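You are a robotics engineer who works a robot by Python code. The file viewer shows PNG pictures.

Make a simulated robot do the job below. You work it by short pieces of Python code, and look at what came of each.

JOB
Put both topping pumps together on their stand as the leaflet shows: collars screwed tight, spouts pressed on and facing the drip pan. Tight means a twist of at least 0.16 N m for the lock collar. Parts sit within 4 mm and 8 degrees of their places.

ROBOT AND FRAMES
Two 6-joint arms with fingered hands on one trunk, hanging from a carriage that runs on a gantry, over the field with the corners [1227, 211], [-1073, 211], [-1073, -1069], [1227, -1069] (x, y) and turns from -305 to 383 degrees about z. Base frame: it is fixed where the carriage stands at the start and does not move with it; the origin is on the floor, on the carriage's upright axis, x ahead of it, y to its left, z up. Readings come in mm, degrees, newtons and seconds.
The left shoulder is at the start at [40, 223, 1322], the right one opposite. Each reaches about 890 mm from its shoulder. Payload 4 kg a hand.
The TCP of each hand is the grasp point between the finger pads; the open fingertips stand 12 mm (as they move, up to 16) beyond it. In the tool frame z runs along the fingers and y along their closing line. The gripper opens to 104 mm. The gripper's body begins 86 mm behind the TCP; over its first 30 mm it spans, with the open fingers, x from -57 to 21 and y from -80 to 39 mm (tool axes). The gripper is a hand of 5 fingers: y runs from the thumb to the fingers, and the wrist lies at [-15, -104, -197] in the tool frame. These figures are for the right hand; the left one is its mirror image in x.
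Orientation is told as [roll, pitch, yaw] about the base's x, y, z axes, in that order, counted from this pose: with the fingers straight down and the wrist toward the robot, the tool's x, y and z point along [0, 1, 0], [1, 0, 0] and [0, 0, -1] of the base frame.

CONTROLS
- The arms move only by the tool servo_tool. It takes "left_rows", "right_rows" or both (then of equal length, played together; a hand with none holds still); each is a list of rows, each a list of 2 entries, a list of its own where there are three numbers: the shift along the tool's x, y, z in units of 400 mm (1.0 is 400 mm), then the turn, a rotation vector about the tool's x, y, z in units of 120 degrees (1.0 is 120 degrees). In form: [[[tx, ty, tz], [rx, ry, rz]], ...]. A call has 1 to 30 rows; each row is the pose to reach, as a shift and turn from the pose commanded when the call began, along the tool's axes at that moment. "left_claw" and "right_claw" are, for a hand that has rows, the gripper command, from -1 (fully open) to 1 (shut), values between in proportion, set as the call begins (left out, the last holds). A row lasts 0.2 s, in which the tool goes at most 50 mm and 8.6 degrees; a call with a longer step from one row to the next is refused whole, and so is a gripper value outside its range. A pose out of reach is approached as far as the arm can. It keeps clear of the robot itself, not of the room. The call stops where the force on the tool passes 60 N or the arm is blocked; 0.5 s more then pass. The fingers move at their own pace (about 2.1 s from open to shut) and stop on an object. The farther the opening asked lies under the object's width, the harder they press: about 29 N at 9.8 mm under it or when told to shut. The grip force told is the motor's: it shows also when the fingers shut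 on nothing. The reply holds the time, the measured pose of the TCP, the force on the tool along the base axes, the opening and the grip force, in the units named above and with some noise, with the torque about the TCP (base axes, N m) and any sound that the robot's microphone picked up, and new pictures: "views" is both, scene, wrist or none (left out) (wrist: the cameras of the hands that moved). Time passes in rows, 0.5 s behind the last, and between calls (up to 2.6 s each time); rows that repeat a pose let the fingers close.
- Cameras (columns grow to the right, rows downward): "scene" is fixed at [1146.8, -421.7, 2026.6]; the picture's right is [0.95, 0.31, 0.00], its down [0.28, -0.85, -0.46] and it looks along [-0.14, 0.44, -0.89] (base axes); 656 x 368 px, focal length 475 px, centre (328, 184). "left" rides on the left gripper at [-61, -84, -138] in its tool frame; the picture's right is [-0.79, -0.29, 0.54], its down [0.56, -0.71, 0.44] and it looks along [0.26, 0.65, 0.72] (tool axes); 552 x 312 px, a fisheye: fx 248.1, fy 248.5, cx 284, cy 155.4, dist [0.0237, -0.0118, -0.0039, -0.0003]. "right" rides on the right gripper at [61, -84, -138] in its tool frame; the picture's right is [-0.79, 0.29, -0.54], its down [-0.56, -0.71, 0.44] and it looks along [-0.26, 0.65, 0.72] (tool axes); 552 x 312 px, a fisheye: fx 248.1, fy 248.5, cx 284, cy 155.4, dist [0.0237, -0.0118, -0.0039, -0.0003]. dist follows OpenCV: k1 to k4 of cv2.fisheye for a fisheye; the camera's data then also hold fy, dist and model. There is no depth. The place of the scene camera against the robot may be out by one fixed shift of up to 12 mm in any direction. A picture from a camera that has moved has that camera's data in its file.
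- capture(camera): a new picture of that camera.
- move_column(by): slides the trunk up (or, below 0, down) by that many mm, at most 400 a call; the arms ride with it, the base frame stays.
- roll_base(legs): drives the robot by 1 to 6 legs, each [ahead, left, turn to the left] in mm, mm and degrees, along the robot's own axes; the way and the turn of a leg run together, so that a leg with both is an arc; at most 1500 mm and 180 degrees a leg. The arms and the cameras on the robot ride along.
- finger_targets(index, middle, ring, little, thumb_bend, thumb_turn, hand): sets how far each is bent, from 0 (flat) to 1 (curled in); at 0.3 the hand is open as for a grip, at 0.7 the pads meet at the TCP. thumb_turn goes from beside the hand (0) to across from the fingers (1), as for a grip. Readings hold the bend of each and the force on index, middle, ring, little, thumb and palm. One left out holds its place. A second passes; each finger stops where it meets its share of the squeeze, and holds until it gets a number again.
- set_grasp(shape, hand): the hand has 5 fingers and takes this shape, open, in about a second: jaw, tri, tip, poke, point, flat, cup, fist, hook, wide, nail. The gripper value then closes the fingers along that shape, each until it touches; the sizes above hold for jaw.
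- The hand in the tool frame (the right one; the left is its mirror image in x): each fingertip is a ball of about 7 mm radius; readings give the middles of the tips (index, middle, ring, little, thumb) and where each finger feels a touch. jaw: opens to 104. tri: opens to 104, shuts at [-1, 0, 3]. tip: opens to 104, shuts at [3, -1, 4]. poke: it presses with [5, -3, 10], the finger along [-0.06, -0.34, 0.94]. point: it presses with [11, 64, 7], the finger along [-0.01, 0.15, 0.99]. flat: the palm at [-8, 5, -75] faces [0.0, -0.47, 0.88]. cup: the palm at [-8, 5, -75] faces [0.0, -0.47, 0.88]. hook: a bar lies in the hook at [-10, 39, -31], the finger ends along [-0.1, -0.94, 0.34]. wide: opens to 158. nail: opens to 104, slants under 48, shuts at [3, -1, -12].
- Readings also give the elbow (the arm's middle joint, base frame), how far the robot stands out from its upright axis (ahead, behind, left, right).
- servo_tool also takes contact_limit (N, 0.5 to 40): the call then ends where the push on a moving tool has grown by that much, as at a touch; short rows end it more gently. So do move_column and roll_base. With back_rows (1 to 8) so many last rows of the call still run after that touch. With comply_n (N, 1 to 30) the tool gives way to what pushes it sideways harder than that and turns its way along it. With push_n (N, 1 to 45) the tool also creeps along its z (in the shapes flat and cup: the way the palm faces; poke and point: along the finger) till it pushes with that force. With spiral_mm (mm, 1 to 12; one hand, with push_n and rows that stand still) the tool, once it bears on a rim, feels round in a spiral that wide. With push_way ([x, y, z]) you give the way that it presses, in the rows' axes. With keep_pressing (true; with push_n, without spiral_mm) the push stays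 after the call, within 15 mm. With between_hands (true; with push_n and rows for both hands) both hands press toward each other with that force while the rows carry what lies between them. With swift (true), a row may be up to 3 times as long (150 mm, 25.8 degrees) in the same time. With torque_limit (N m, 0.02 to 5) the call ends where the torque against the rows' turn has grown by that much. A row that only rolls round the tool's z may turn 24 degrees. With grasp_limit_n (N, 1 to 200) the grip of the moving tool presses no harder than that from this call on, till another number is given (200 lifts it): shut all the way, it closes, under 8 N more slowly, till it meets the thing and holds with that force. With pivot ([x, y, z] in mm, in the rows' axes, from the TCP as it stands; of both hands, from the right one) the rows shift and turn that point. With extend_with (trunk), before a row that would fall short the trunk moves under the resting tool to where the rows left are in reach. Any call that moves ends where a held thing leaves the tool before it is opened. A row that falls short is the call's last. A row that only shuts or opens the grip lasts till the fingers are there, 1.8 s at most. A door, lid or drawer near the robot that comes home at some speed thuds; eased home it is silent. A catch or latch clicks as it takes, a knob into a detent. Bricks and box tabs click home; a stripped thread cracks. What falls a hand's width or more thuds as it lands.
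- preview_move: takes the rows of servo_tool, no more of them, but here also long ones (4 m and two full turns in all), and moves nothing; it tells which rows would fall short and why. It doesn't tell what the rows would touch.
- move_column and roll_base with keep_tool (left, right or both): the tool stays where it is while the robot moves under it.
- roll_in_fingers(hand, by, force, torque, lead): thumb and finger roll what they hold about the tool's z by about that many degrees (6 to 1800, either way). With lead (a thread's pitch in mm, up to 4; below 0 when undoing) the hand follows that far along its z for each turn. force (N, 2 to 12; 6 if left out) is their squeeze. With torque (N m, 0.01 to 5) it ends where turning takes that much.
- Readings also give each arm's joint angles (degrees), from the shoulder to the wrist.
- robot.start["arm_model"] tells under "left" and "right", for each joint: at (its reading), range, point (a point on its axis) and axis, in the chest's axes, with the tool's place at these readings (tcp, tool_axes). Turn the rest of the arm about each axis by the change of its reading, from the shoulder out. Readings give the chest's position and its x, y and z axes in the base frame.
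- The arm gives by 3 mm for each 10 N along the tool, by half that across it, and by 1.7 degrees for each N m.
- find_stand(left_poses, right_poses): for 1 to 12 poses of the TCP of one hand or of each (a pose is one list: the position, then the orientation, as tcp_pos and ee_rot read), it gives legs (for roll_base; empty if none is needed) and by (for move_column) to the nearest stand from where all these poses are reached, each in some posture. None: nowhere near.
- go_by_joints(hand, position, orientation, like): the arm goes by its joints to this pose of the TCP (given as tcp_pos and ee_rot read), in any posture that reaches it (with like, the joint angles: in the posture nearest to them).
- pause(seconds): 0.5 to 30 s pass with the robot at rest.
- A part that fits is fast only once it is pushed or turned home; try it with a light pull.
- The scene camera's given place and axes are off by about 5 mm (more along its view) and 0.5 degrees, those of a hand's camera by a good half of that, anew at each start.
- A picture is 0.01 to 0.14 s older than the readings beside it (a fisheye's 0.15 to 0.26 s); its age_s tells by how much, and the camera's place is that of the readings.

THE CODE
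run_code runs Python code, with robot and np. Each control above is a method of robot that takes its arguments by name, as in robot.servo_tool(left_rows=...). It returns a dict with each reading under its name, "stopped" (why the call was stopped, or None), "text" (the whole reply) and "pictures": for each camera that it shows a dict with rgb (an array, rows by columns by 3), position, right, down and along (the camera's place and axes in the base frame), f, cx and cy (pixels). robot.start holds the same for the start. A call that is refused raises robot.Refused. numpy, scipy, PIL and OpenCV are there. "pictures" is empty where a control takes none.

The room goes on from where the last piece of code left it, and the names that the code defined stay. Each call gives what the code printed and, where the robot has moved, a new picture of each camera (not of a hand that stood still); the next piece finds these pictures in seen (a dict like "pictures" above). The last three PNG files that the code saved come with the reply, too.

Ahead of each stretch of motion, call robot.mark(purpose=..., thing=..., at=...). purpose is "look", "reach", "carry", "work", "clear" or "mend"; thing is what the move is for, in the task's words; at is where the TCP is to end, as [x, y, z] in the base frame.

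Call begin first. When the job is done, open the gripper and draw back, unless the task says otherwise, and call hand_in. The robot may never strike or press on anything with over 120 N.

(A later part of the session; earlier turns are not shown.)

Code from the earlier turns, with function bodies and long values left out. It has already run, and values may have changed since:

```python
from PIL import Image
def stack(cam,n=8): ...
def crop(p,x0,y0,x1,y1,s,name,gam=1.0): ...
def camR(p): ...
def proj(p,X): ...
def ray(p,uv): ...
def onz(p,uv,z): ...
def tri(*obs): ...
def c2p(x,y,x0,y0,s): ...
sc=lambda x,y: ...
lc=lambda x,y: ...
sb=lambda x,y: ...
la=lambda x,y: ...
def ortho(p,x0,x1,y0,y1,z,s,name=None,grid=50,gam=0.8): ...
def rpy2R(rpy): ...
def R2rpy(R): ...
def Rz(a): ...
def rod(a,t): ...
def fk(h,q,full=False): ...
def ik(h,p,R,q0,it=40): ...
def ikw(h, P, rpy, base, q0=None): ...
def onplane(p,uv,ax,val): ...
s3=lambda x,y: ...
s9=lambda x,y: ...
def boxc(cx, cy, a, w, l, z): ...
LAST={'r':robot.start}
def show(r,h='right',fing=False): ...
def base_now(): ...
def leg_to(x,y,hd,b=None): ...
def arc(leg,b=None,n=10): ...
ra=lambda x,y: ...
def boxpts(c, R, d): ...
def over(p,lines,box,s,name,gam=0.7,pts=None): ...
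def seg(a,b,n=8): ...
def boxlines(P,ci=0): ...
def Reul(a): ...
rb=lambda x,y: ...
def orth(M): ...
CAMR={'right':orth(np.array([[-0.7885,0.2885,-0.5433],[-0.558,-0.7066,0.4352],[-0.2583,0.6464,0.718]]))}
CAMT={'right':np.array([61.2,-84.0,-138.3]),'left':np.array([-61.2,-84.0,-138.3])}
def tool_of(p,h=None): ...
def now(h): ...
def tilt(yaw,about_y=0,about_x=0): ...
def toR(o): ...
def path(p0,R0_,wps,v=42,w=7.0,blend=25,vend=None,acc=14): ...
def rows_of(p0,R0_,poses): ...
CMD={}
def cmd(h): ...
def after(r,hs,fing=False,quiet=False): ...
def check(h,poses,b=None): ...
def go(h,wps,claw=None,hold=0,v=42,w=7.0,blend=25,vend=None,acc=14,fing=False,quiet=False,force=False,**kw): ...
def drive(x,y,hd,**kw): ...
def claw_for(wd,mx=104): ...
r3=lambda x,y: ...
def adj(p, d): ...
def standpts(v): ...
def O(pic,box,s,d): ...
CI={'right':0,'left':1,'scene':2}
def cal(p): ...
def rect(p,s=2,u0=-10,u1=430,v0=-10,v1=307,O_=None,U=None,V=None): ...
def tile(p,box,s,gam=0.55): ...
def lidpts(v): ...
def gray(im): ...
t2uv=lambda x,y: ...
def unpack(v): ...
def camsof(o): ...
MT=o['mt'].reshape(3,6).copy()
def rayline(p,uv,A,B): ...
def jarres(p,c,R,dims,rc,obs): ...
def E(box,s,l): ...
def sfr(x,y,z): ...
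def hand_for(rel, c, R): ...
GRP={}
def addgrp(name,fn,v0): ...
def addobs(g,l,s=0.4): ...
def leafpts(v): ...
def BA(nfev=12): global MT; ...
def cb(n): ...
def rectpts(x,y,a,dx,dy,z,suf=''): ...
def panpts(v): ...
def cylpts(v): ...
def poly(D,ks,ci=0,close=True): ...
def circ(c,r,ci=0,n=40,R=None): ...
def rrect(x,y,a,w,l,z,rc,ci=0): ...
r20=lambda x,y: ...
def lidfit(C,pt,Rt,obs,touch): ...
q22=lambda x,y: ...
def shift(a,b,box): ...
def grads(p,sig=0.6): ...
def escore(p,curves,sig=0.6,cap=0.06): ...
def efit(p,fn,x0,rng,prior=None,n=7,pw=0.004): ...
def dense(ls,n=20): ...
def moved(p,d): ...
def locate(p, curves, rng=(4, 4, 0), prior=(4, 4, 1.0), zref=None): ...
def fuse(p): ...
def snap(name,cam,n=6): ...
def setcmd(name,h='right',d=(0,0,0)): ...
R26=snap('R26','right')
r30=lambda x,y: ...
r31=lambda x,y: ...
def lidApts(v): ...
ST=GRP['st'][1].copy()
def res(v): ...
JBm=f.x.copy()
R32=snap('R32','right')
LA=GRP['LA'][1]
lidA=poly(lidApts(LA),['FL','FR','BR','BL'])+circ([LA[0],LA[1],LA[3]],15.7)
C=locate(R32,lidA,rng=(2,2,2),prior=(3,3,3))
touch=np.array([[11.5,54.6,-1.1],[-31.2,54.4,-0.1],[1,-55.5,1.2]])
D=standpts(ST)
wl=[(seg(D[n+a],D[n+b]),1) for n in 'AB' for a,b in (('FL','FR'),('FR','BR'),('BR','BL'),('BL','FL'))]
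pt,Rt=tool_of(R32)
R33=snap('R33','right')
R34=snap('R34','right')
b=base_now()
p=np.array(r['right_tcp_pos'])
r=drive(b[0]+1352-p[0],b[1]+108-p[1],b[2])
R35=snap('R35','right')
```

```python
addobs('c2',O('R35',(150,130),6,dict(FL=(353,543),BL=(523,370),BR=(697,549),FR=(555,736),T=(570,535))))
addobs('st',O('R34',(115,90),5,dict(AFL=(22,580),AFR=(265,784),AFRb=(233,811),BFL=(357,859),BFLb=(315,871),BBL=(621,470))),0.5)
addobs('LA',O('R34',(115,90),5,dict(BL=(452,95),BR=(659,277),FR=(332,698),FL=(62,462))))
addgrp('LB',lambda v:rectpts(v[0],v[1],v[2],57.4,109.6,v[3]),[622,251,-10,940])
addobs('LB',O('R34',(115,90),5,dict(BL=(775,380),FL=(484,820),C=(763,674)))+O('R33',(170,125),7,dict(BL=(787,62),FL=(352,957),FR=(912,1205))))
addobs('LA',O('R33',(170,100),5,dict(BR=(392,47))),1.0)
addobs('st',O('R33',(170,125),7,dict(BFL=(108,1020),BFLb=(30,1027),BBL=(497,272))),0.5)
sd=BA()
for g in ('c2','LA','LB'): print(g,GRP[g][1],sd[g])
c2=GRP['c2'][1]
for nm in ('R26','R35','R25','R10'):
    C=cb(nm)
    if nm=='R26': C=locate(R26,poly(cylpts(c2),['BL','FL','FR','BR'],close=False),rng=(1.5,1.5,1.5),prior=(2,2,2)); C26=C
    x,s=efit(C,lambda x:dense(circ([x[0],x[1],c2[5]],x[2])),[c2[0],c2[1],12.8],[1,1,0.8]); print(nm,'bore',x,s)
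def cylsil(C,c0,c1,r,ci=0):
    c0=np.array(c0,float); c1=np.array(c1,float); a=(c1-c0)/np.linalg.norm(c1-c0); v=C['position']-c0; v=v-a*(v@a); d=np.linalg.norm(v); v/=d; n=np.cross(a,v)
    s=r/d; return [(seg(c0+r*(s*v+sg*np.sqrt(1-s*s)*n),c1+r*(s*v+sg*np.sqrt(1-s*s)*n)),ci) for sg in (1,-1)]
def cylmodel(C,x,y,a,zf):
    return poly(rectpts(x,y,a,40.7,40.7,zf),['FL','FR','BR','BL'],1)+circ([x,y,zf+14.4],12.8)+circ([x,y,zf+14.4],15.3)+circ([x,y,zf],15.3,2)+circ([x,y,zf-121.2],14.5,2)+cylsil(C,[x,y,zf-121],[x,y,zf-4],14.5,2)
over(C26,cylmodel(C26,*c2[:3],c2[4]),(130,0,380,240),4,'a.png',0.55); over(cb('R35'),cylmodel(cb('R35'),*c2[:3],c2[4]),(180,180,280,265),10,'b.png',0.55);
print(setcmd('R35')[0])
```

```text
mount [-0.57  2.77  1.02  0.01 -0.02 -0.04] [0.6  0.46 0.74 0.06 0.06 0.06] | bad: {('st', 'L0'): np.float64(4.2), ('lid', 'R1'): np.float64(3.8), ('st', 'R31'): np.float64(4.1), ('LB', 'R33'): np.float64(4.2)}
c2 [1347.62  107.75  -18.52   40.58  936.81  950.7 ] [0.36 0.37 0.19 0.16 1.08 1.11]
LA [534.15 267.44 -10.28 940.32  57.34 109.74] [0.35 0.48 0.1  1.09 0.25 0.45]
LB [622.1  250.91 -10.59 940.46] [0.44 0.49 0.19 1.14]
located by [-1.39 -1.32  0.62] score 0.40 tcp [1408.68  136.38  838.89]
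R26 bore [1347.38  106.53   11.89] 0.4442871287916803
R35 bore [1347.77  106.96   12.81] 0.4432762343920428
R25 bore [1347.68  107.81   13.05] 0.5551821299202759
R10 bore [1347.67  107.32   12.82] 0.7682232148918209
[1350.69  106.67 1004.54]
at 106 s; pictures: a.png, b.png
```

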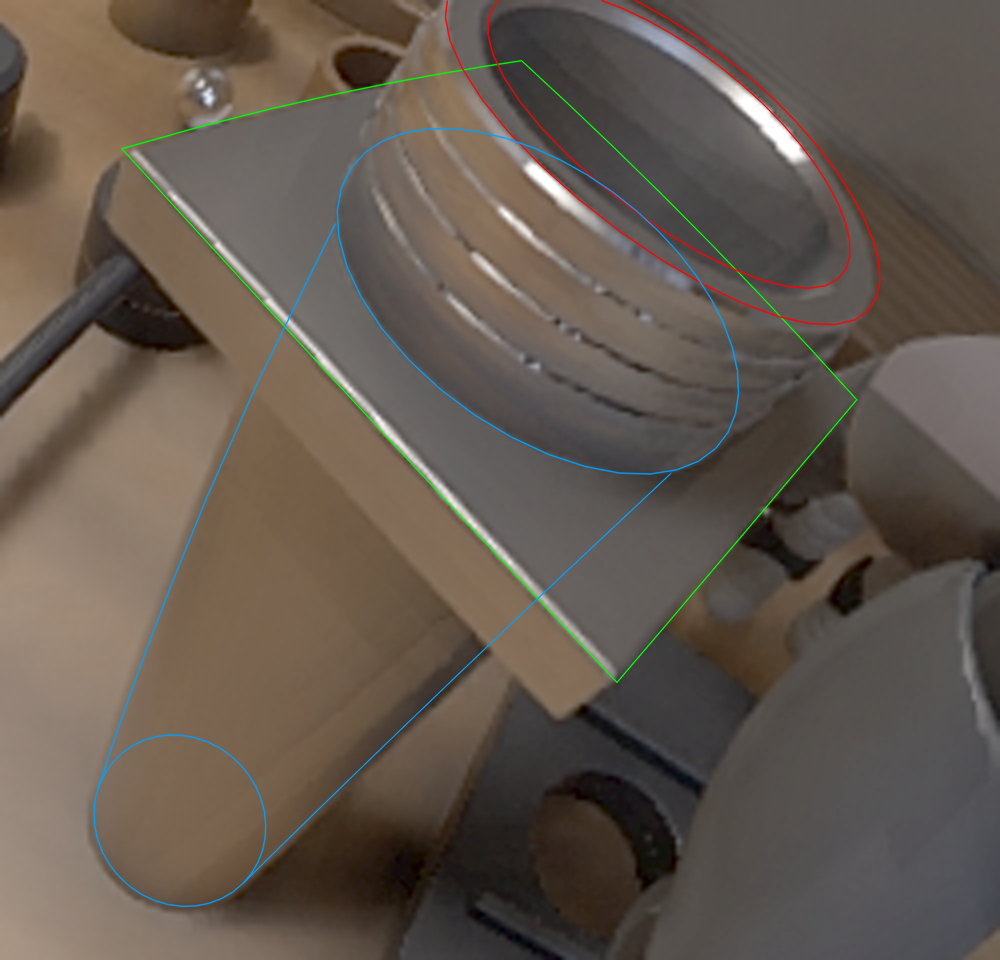

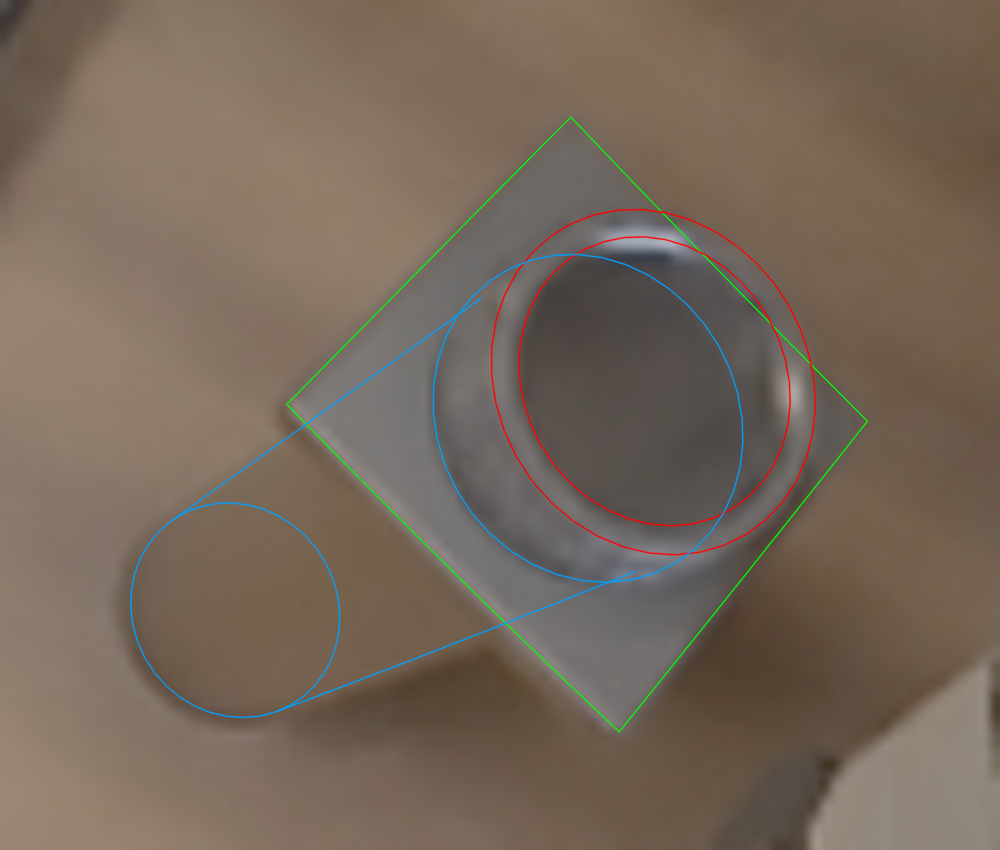

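```python
G=np.array([1346.7,107.6,948.6]); 
robot.mark(purpose='reach',thing='pump cylinder',at=G.tolist())
r=go('right',[(G+[0,0,25],88),(G,88)],claw=claw_for(48),v=14,acc=10,blend=8,fing=True)
R36=snap('R36','right')
C=locate(R36,poly(cylpts(c2),['BL','FL','FR'],close=False)+circ([c2[0],c2[1],c2[5]],12.7),rng=(2,2,0),prior=(3,3,0.5),zref=948.6)
over(C,cylmodel(C,*c2[:3],c2[4]),(180,130,360,290),6,'a.png',0.55,pts=np.array(r['right_fingertips'])@tool_of(R36)[1].T+C['tcp']);
```

```text
t=107.6 stop=None base=[944.7, -405.9, 89.1] chest z=1322
 right p=[1347.3, 107.7, 948.1] rot=[0.0, 0.2, 87.8] F=[0.6, -0.7, -1.2] T=[0.04, 0.0, -0.04] w=47.7 g=0.1 q=[10.1, 27.4, 0.0, 108.4, 24.0, -79.9, 9.5]
  tips=[[8.3, 30.2, 3.7], [-9.8, 29.8, 3.6], [-26.5, -6.7, -54.6], [-42.4, -10.1, -62.2], [-0.2, -32.1, 2.7]] ff=[0.0, 0.0, 0.1, 0.0, 0.0, 0.0] bend=[0.52, 0.53, 0.95, 0.96, 0.51, 1.0]
  >> right joints allow a turn about the tool's z of: [110.0, -90.0]
  now right [1347.21  108.14  949.34] [ 0.03  0.15 87.99] cmd [1346.7  107.6  948.6]
located by [-0.23 -0.22 -0.05] score 0.33 tcp [1347.02  107.69  948.55]
at 108 s; pictures: scene, right, a.png
```

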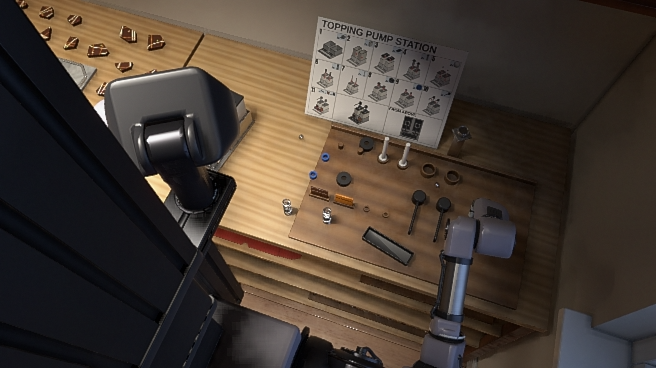

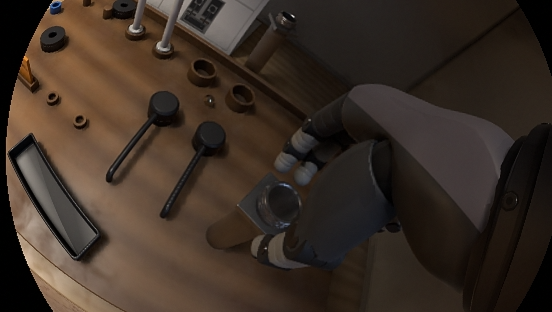

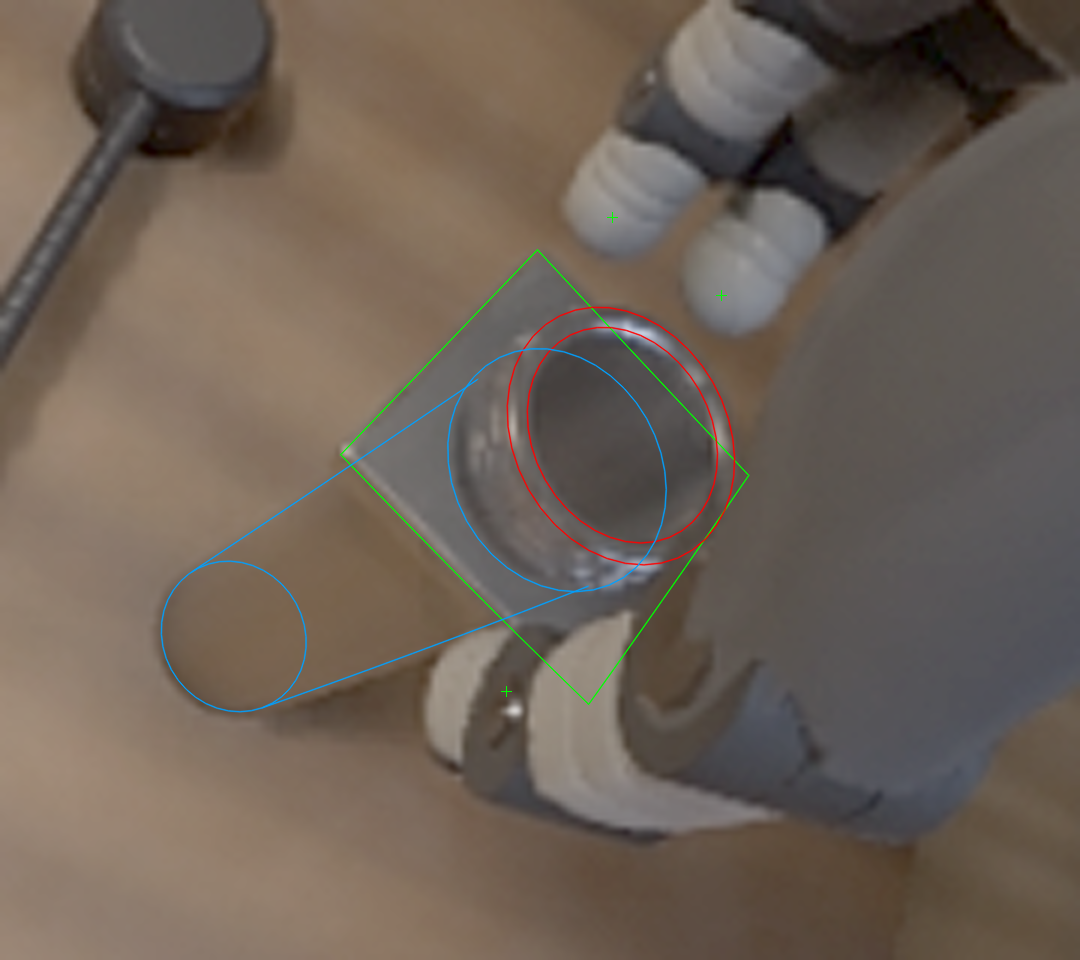

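```python
r=go('right',[],hold=3,claw=1,grasp_limit_n=16,fing=True)
R37=snap('R37','right')
over(moved(cal(R37),C['position']-cal(R37)['position']),cylmodel(C,*c2[:3],c2[4]),(180,130,360,290),6,'a.png',0.55);
```

```text
t=109.3 stop=None base=[944.7, -405.9, 89.1] chest z=1322
 right p=[1347.3, 107.6, 947.8] rot=[0.0, 0.1, 87.8] F=[-0.2, -0.8, 0.0] T=[0.04, 0.03, 0.0] w=26.9 g=10.8 q=[10.0, 27.4, 0.0, 108.4, 24.0, -79.8, 9.5]
  tips=[[7.2, 19.8, 2.8], [-9.8, 17.8, 2.2], [-25.7, -6.7, -61.5], [-42.2, -9.5, -66.5], [-0.1, -19.2, 2.1]] ff=[4.8, 4.8, 0.0, 0.1, 9.1, 0.0] bend=[0.61, 0.62, 0.99, 0.99, 0.59, 1.0]
  >> left_mean force: [0.13, 0.22, 0.02] | right_mean force: [-0.06, 0.13, 0.03] | right_touch: [[5.1, 14.8, 2.5], [-7.8, 14.2, 2.4], -, -, [0.7, -14.4, 1.8]] | right joints allow a turn about the tool's z of: [110.0, -90.0]
  now right [1347.19  108.06  949.  ] [ 0.04  0.1  88.  ] cmd [1346.7  107.6  948.6]
at 109 s; pictures: scene, right, a.png
```

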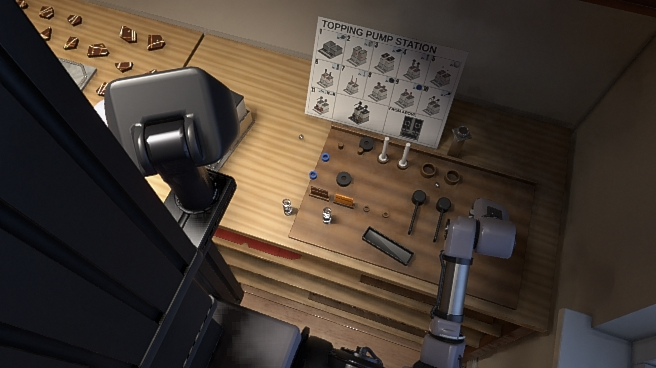

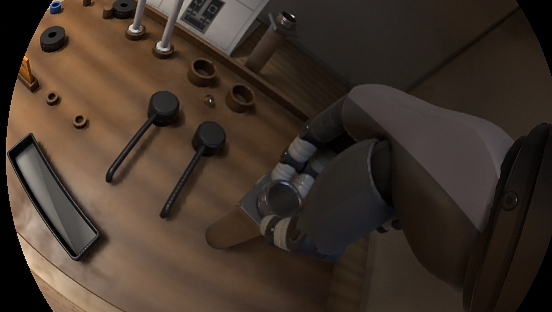

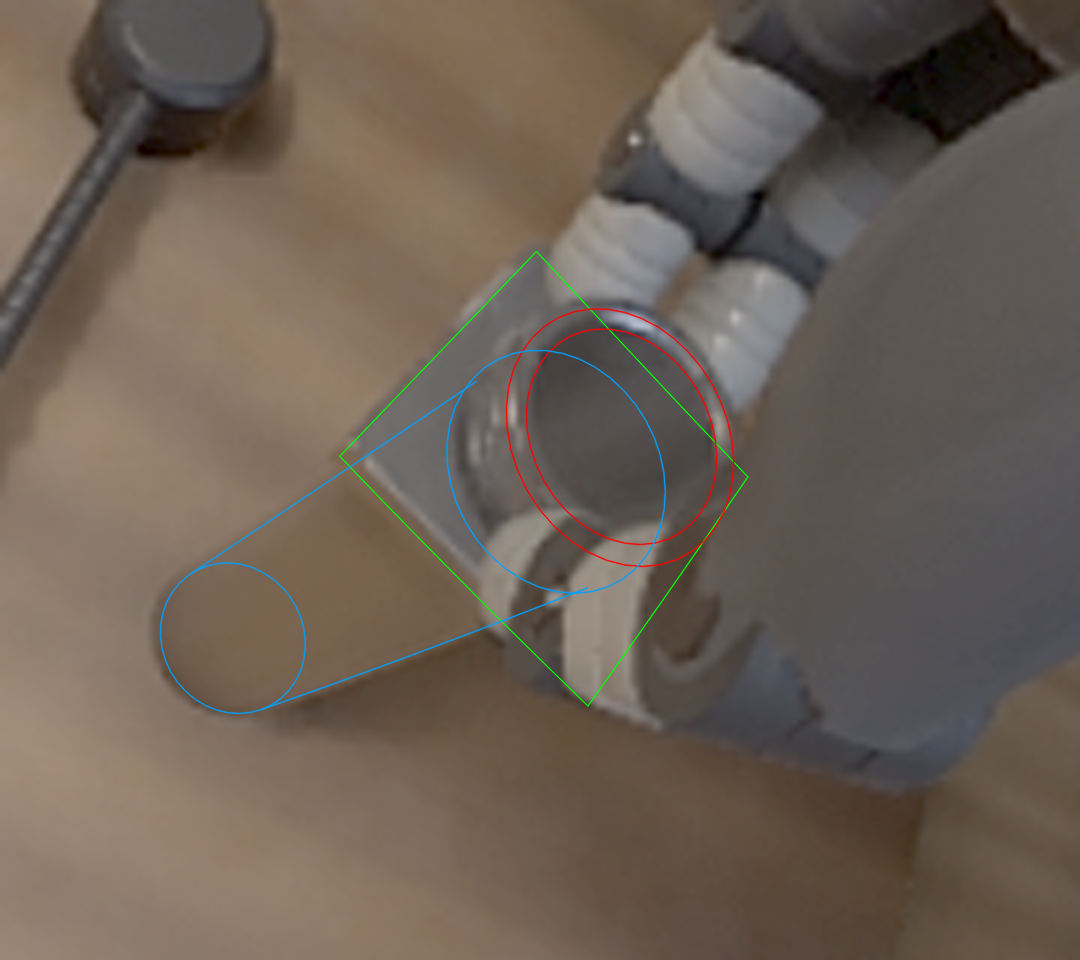

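```python
robot.mark(purpose='carry',thing='pump cylinder',at=[533,267,957])
r=go('right',[(G+[0,0,25],88),([1335,150,1098],97)],v=32,blend=15,fing=True)
R38=snap('R38','right')
crop(R38,180,130,360,290,6,'a.png',0.55)
```

```text
t=111.2 stop=None base=[944.7, -405.9, 89.1] chest z=1322
 right p=[1335.3, 150.5, 1098.0] rot=[-0.1, -0.1, 97.0] F=[0.5, -0.5, -1.4] T=[0.01, -0.02, -0.01] w=25.2 g=15.8 q=[32.1, 28.2, 0.0, 108.2, 33.5, -100.6, 3.1]
  tips=[[6.0, 19.4, 2.8], [-9.9, 17.5, 3.8], [-27.1, -5.7, -66.4], [-42.2, -7.0, -71.6], [-0.1, -19.2, 2.1]] ff=[6.9, 6.5, 0.0, 0.0, 12.9, 0.1] bend=[0.61, 0.62, 1.0, 1.0, 0.6, 1.0]
  >> right_touch: [[4.8, 14.9, 3.1], [-8.5, 13.7, 4.1], -, -, [-0.2, -14.5, 1.7]] | right joints allow a turn about the tool's z of: [90.0, -60.0]
  now right [1334.87  150.73 1097.55] [-0.05 -0.13 96.96] cmd [1335.  150. 1098.]
at 111 s; pictures: scene, right, a.png
```

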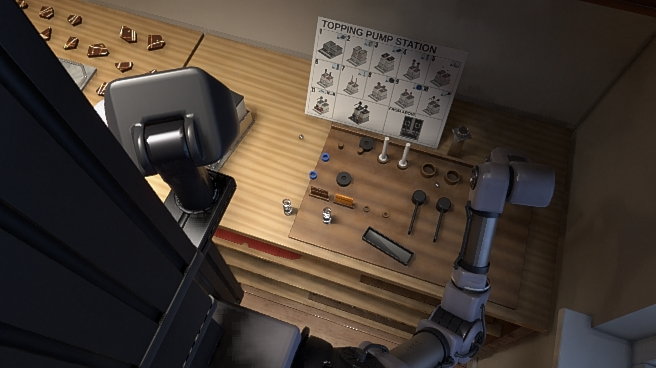

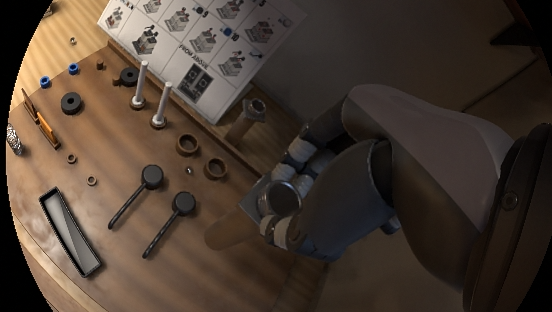

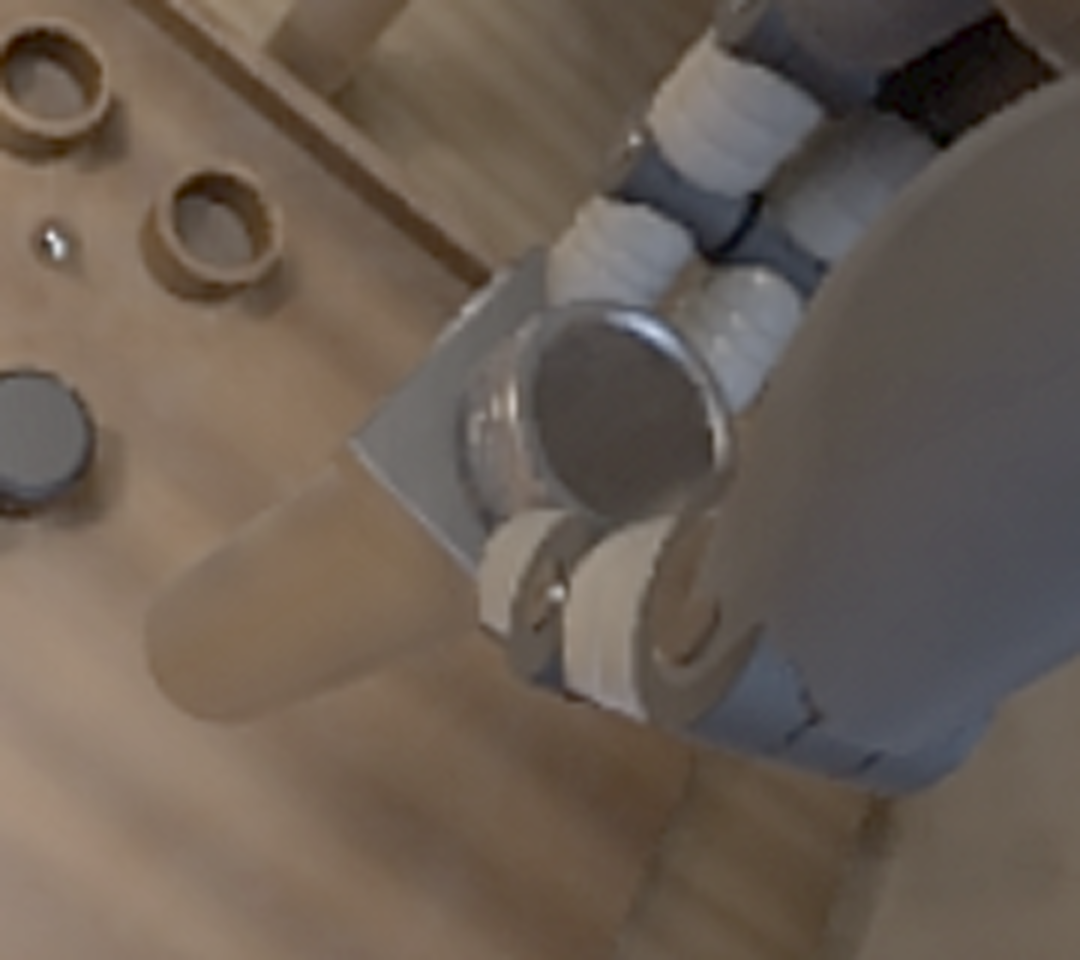

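```python
def drive_tcp(x,y,hd=None,h='right'):
    b=base_now(); p=np.array(LAST['r'][h+'_tcp_pos']); hd=b[2] if hd is None else hd
    d=Rz(hd-b[2])@(p-[b[0],b[1],0]); return drive(x-d[0],y-d[1],hd)
r=drive_tcp(530,264); print(r['right_fingertips'],r['right_finger forces'])
R39=snap('R39','right'); print(tool_of(R39)[0],R2rpy(tool_of(R39)[1]))
crop(R39,130,150,330,312,6,'a.png',0.7)
```

```text
t=115.7 stop=None base=[121.4, -298.0, 89.4] chest z=1323
 right p=[518.3, 263.6, 1098.5] rot=[-0.2, -0.1, 97.1] F=[-0.3, 0.2, -1.4] T=[-0.01, -0.01, -0.01] w=25.1 g=15.5 q=[32.1, 28.3, 0.0, 108.1, 33.5, -100.5, 3.1]
  >> right_touch: [[4.6, 16.1, 3.1], [-8.1, 13.9, 3.9], -, -, [0.4, -14.5, 1.7]]
[[6.0, 19.4, 2.8], [-9.9, 17.5, 3.8], [-27.1, -5.7, -66.4], [-42.2, -7.0, -71.6], [-0.1, -19.2, 2.1]] [7.2, 6.7, 0.0, 0.0, 12.8, 0.0]
[ 518.21  263.48 1098.54] [-0.13 -0.12 97.15]
at 116 s; pictures: scene, right, left, a.png
```

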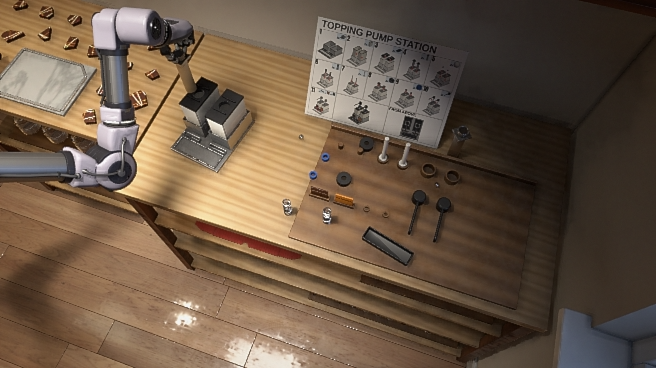

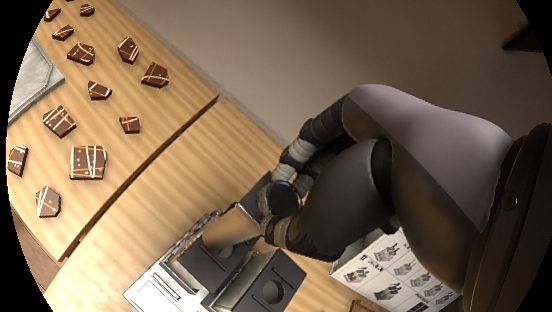

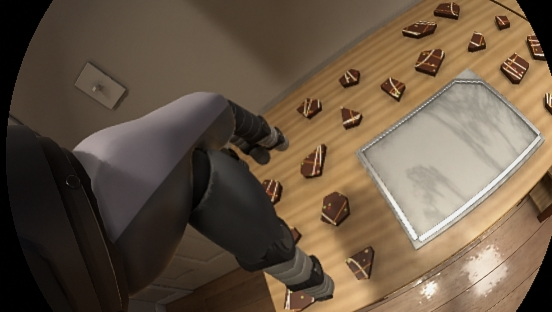

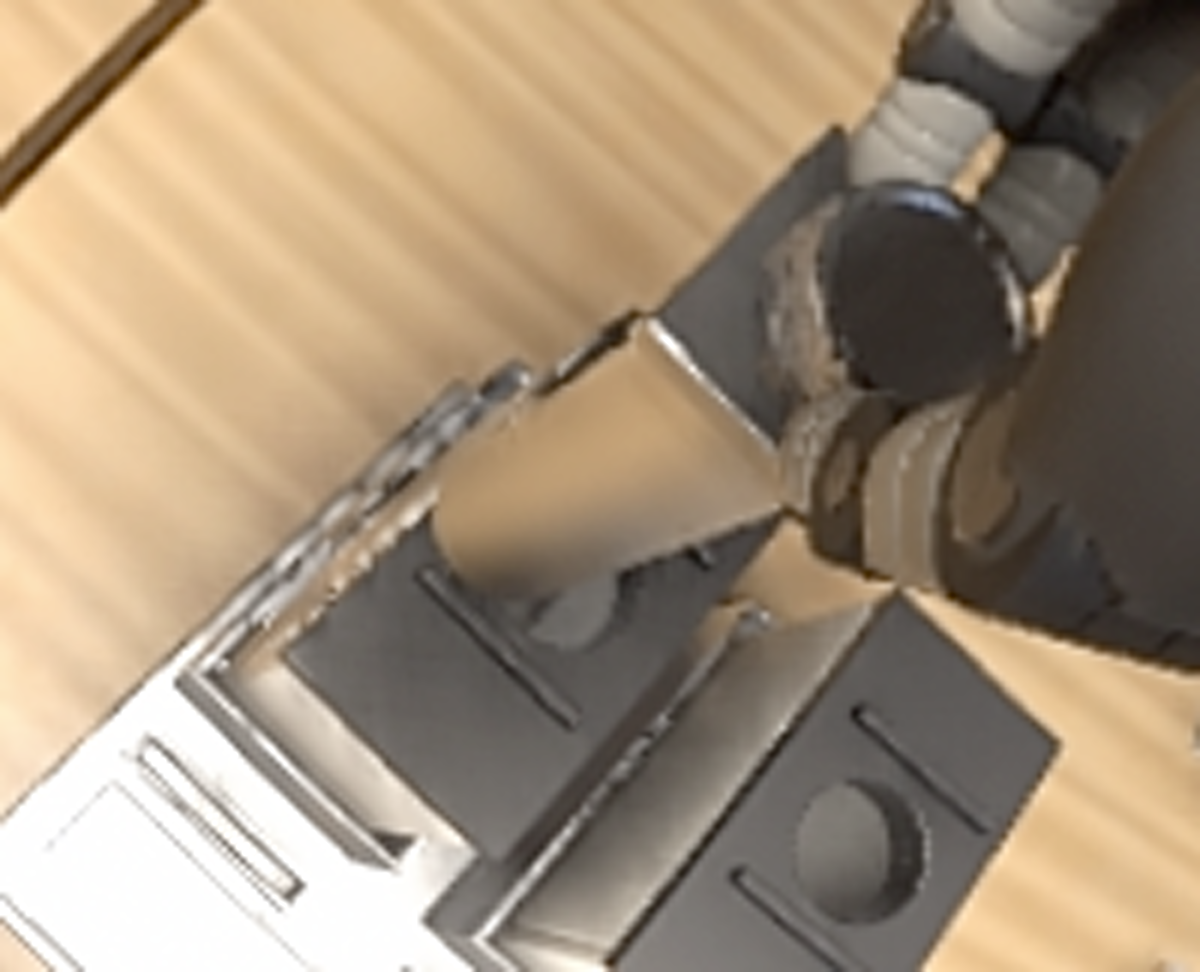

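```python
def intool(p):
    h=p['cam']; q=dict(p); q['position']=CAMT[h].copy(); q['right'],q['down'],q['along']=CAMR[h]; return adj(q,MT[CI[h]])
def arc_(c,r,R,a0,a1,n=16):
    t=np.radians(np.linspace(a0,a1,n)); return np.array(c)+np.stack([r*np.cos(t),r*np.sin(t),0*t],1)@R.T
LEN=122.3
def cylhand(C,x,zf,rb=15.0):
    # tool frame: flange top centre (x0,x1,zf), bottom centre (x2,x3), yaw x4
    a=np.array([x[0],x[1],zf]); b=np.array([x[2],x[3],zf+LEN]); ax=(b-a)/np.linalg.norm(b-a)
    ex=np.array([np.cos(np.radians(x[4])),np.sin(np.radians(x[4])),0]); ex-=ax*(ex@ax); ex/=np.linalg.norm(ex); R=np.array([ex,np.cross(ax,ex),ax]).T
    k=lambda u,v:a+R@[u*20.3,v*20.3,0]
    az=np.degrees(np.arctan2(C['position'][1]-b[1],C['position'][0]-b[0]))-x[4]
    sil=cylsil(C,a+ax*45,b,rb)
    return [seg(k(1,-1),k(1,0.7),14),seg(k(1,-1),k(-0.1,-1),10),arc_(a-ax*14,12.7,R,-30-x[4],190-x[4],24),arc_(b,rb,R,az-80,az+80,24)]+[np.linspace(s[0][0],s[0][-1],14) for s in sil],a,b,R
T38=intool(R38); T39=intool(R39); T37=intool(R37)
x,s=efit([T38,T39],lambda x:cylhand(T39,x,11.7)[0],[-0.8,0.8,0,0,16.5],[1,1,1,0,0],n=5); print(x,s)
Image.fromarray(np.hstack([over(T,cylhand(T,x,11.7)[0],(195,160,315,265),7,None,0.6) for T in (T38,T39)])).save('a.png')
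XC=x
addobs('LA',O('R39',(130,150),6,dict(FL=(286,656),FR=(499,860))))
addobs('LB',O('R39',(130,150),6,dict(BL=(896,589),BR=(1061,742),C=(860,850))))
addobs('st',O('R39',(130,150),6,dict(AFL=(193,671),AFLb=(175,682),BFL=(476,937),BFLb=(423,920),BBL=(750,604))),0.5)
sd=BA(); LA=GRP['LA'][1]; LB=GRP['LB'][1]; print(LA,LB,setcmd('R39')[0],tool_of(R39)[0])
C=cb('R39'); over(C,circ([LA[0],LA[1],LA[3]],15.8)+circ([LB[0],LB[1],LB[3]],15.8),(190,210,310,312),9,'b.png',0.6);
```

```text
[ 0.42  0.75  1.97 -2.75 16.42] 0.36600690611499564
mount [-0.54  2.8   1.09  0.01 -0.03 -0.03] [0.6  0.46 0.74 0.06 0.06 0.06] | bad: {('st', 'L0'): np.float64(4.2), ('lid', 'R1'): np.float64(3.8), ('st', 'R31'): np.float64(4.1), ('LB', 'R33'): np.float64(3.8)}
[534.31 267.23 -10.25 940.64  57.19 109.46] [622.23 251.08 -10.44 940.09] [ 517.1   263.25 1098.91] [ 518.21  263.48 1098.54]
at 116 s; pictures: a.png, b.png
```

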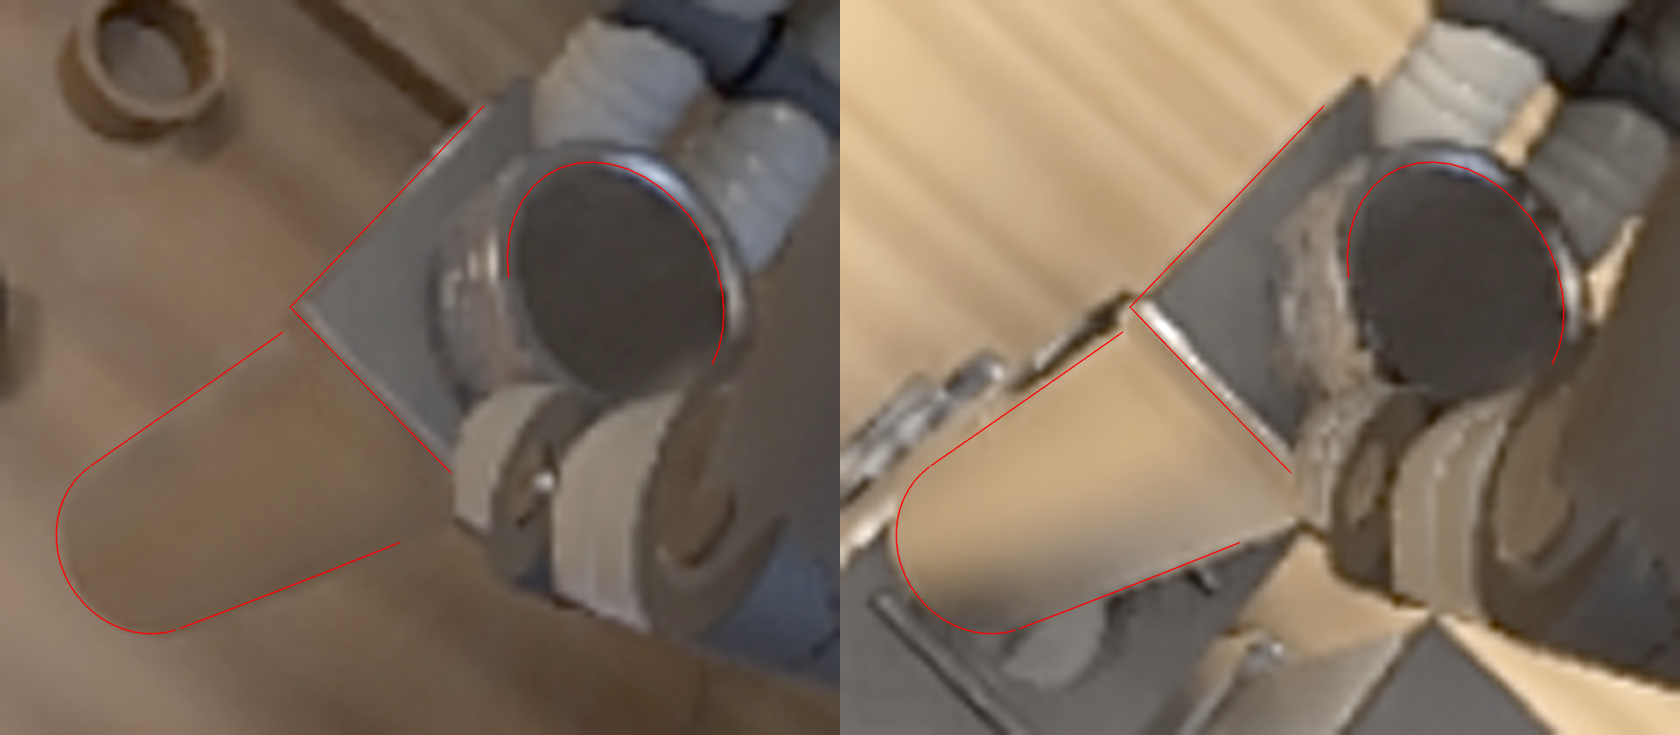

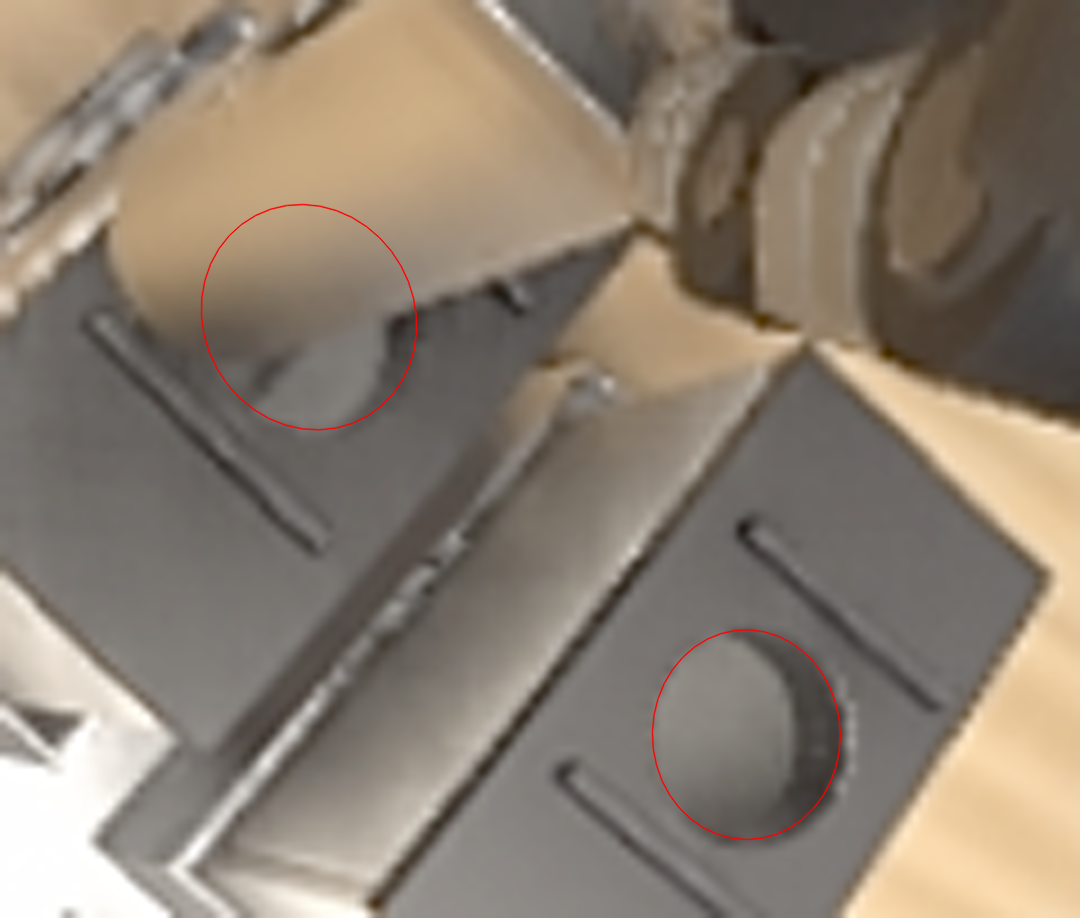

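```python
XC[:2]=[-0.4,1.2]
_,a,b,R=cylhand(T39,XC,11.7)
# object frame: origin at the foot, z up, x along the flange's right-pointing side
REL=(b,np.array([-R[:,0],R[:,1],-R[:,2]]).T)
HA=np.array([LA[0],LA[1],940.4]); HB=np.array([LB[0],LB[1],940.4])
P_,R_=hand_for(REL,HA+[0,0,3],Rz(LA[2])); print(P_,R2rpy(R_))
r=go('right',[(P_+[0,0,8],R_),(P_,R_)],v=14,acc=8,blend=4)
R40=snap('R40','right'); T40=intool(R40)
over(T40,cylhand(T40,XC,11.7)[0],(150,190,310,312),8,'a.png',0.6);
crop(R40,150,190,310,312,8,'b.png',0.6)
```

```text
[ 533.86  265.6  1077.43] [-1.11 -1.85 96.2 ]
t=116.9 stop=None base=[121.0, -297.9, 89.4] chest z=1322
 right p=[534.3, 265.4, 1075.7] rot=[-1.0, -1.9, 96.4] F=[0.5, 0.2, -1.3] T=[0.05, 0.02, 0.01] w=25.1 g=15.6 q=[28.3, 30.8, 0.0, 107.1, 34.0, -93.7, 2.7]
  >> right_touch: [[4.8, 15.8, 3.0], [-7.3, 13.9, 3.8], -, -, [0.6, -14.2, 2.2]] | right joints allow a turn about the tool's z of: [100.0, -70.0]
  now right [ 534.39  266.75 1076.21] [-0.89 -1.89 96.46] cmd [ 533.86  265.6  1077.43]
at 117 s; pictures: scene, right, a.png, b.png
```

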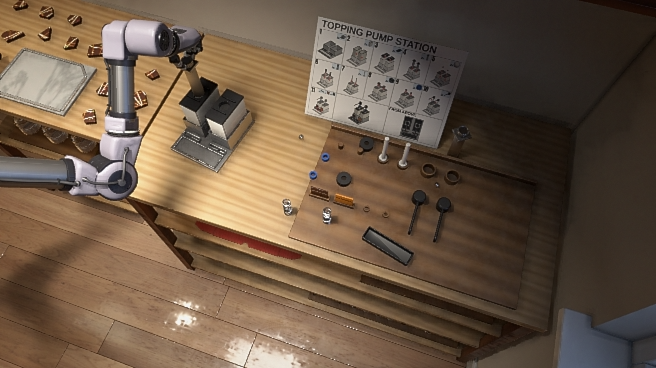

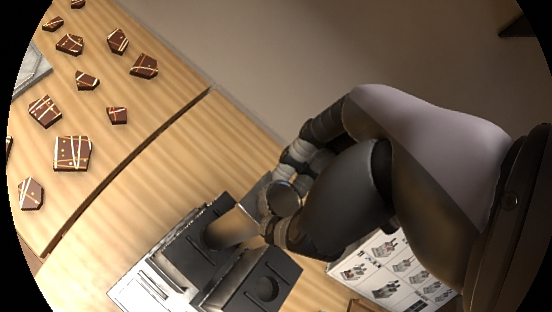

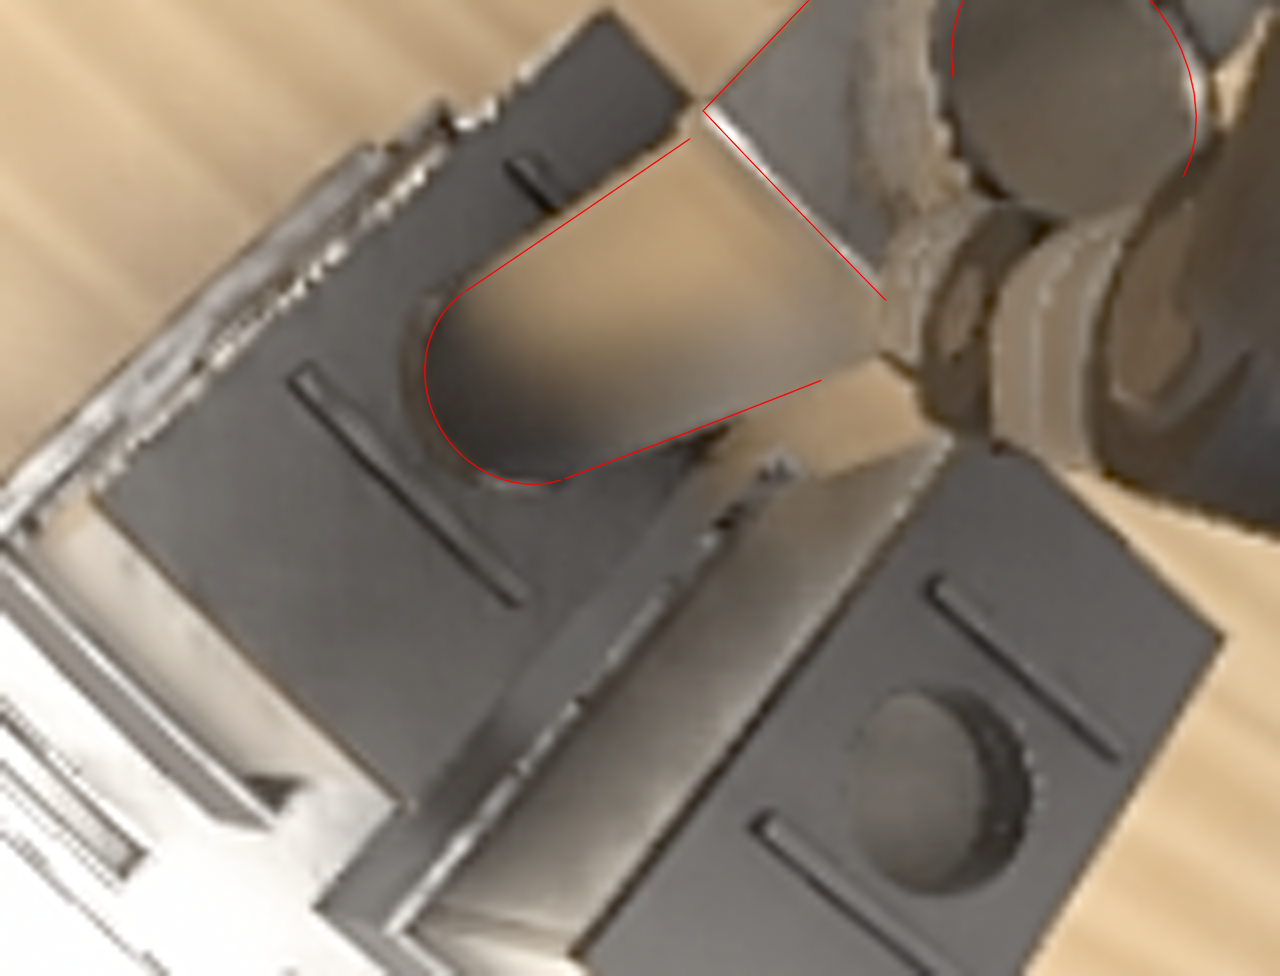

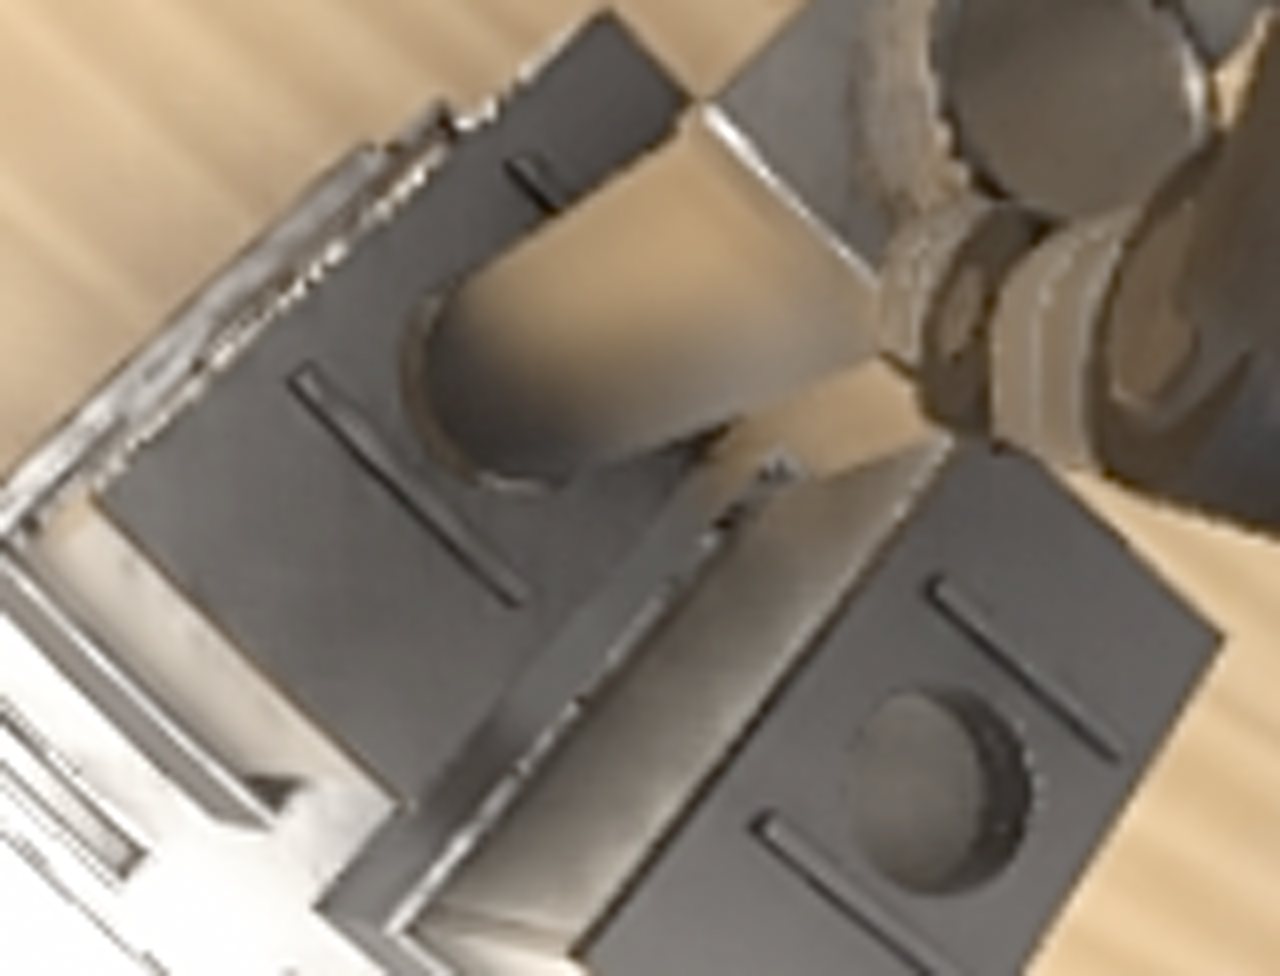

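```python
r=go('right',[(P_+[-0.3,-0.2,-6],R_),(P_+[-0.3,-0.2,-126],R_)],v=5,acc=3,vend=3,blend=2,contact_limit=4,fing=True)
R41=snap('R41','right'); p,R=tool_of(R41); print('foot',p+R@REL[0],'flange top',p+R@a)
crop(R41,150,130,350,312,6,'b.png',0.6)
```

```text
t=118.0 stop=stopped in row 3 (right hand): the force on the tool changed by as much as was asked; the commanded pose now lies on the row's line, as far along as the tool got base=[121.1, -297.9, 89.4] chest z=1322
 right p=[533.9, 265.7, 1075.2] rot=[-1.0, -1.9, 96.4] F=[0.5, -0.3, 0.3] T=[-0.01, 0.06, 0.0] w=25.5 g=16.1 q=[28.2, 30.7, 0.0, 107.1, 33.9, -93.7, 2.7]
  tips=[[6.6, 19.3, 3.5], [-9.9, 17.5, 3.8], [-27.1, -5.7, -66.4], [-42.2, -7.0, -71.6], [-0.1, -19.2, 2.1]] ff=[7.3, 6.8, 0.2, 0.1, 13.1, 0.1] bend=[0.61, 0.62, 1.0, 1.0, 0.6, 1.0]
  >> right_touch: [[5.0, 16.4, 3.3], [-8.0, 14.3, 4.2], -, -, [-0.4, -13.8, 1.8]] | right joints allow a turn about the tool's z of: [100.0, -70.0] | stopped in row 3 (right hand): the force on the tool changed by as much as was asked; the commanded pose now lies on the row's line, as far along as the tool got
  now right [ 533.78  266.64 1076.87] [-0.94 -1.89 96.54] cmd None
foot [533.95 267.88 942.01] flange top [ 534.25  267.81 1064.39]
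at 118 s; pictures: scene, b.png
```

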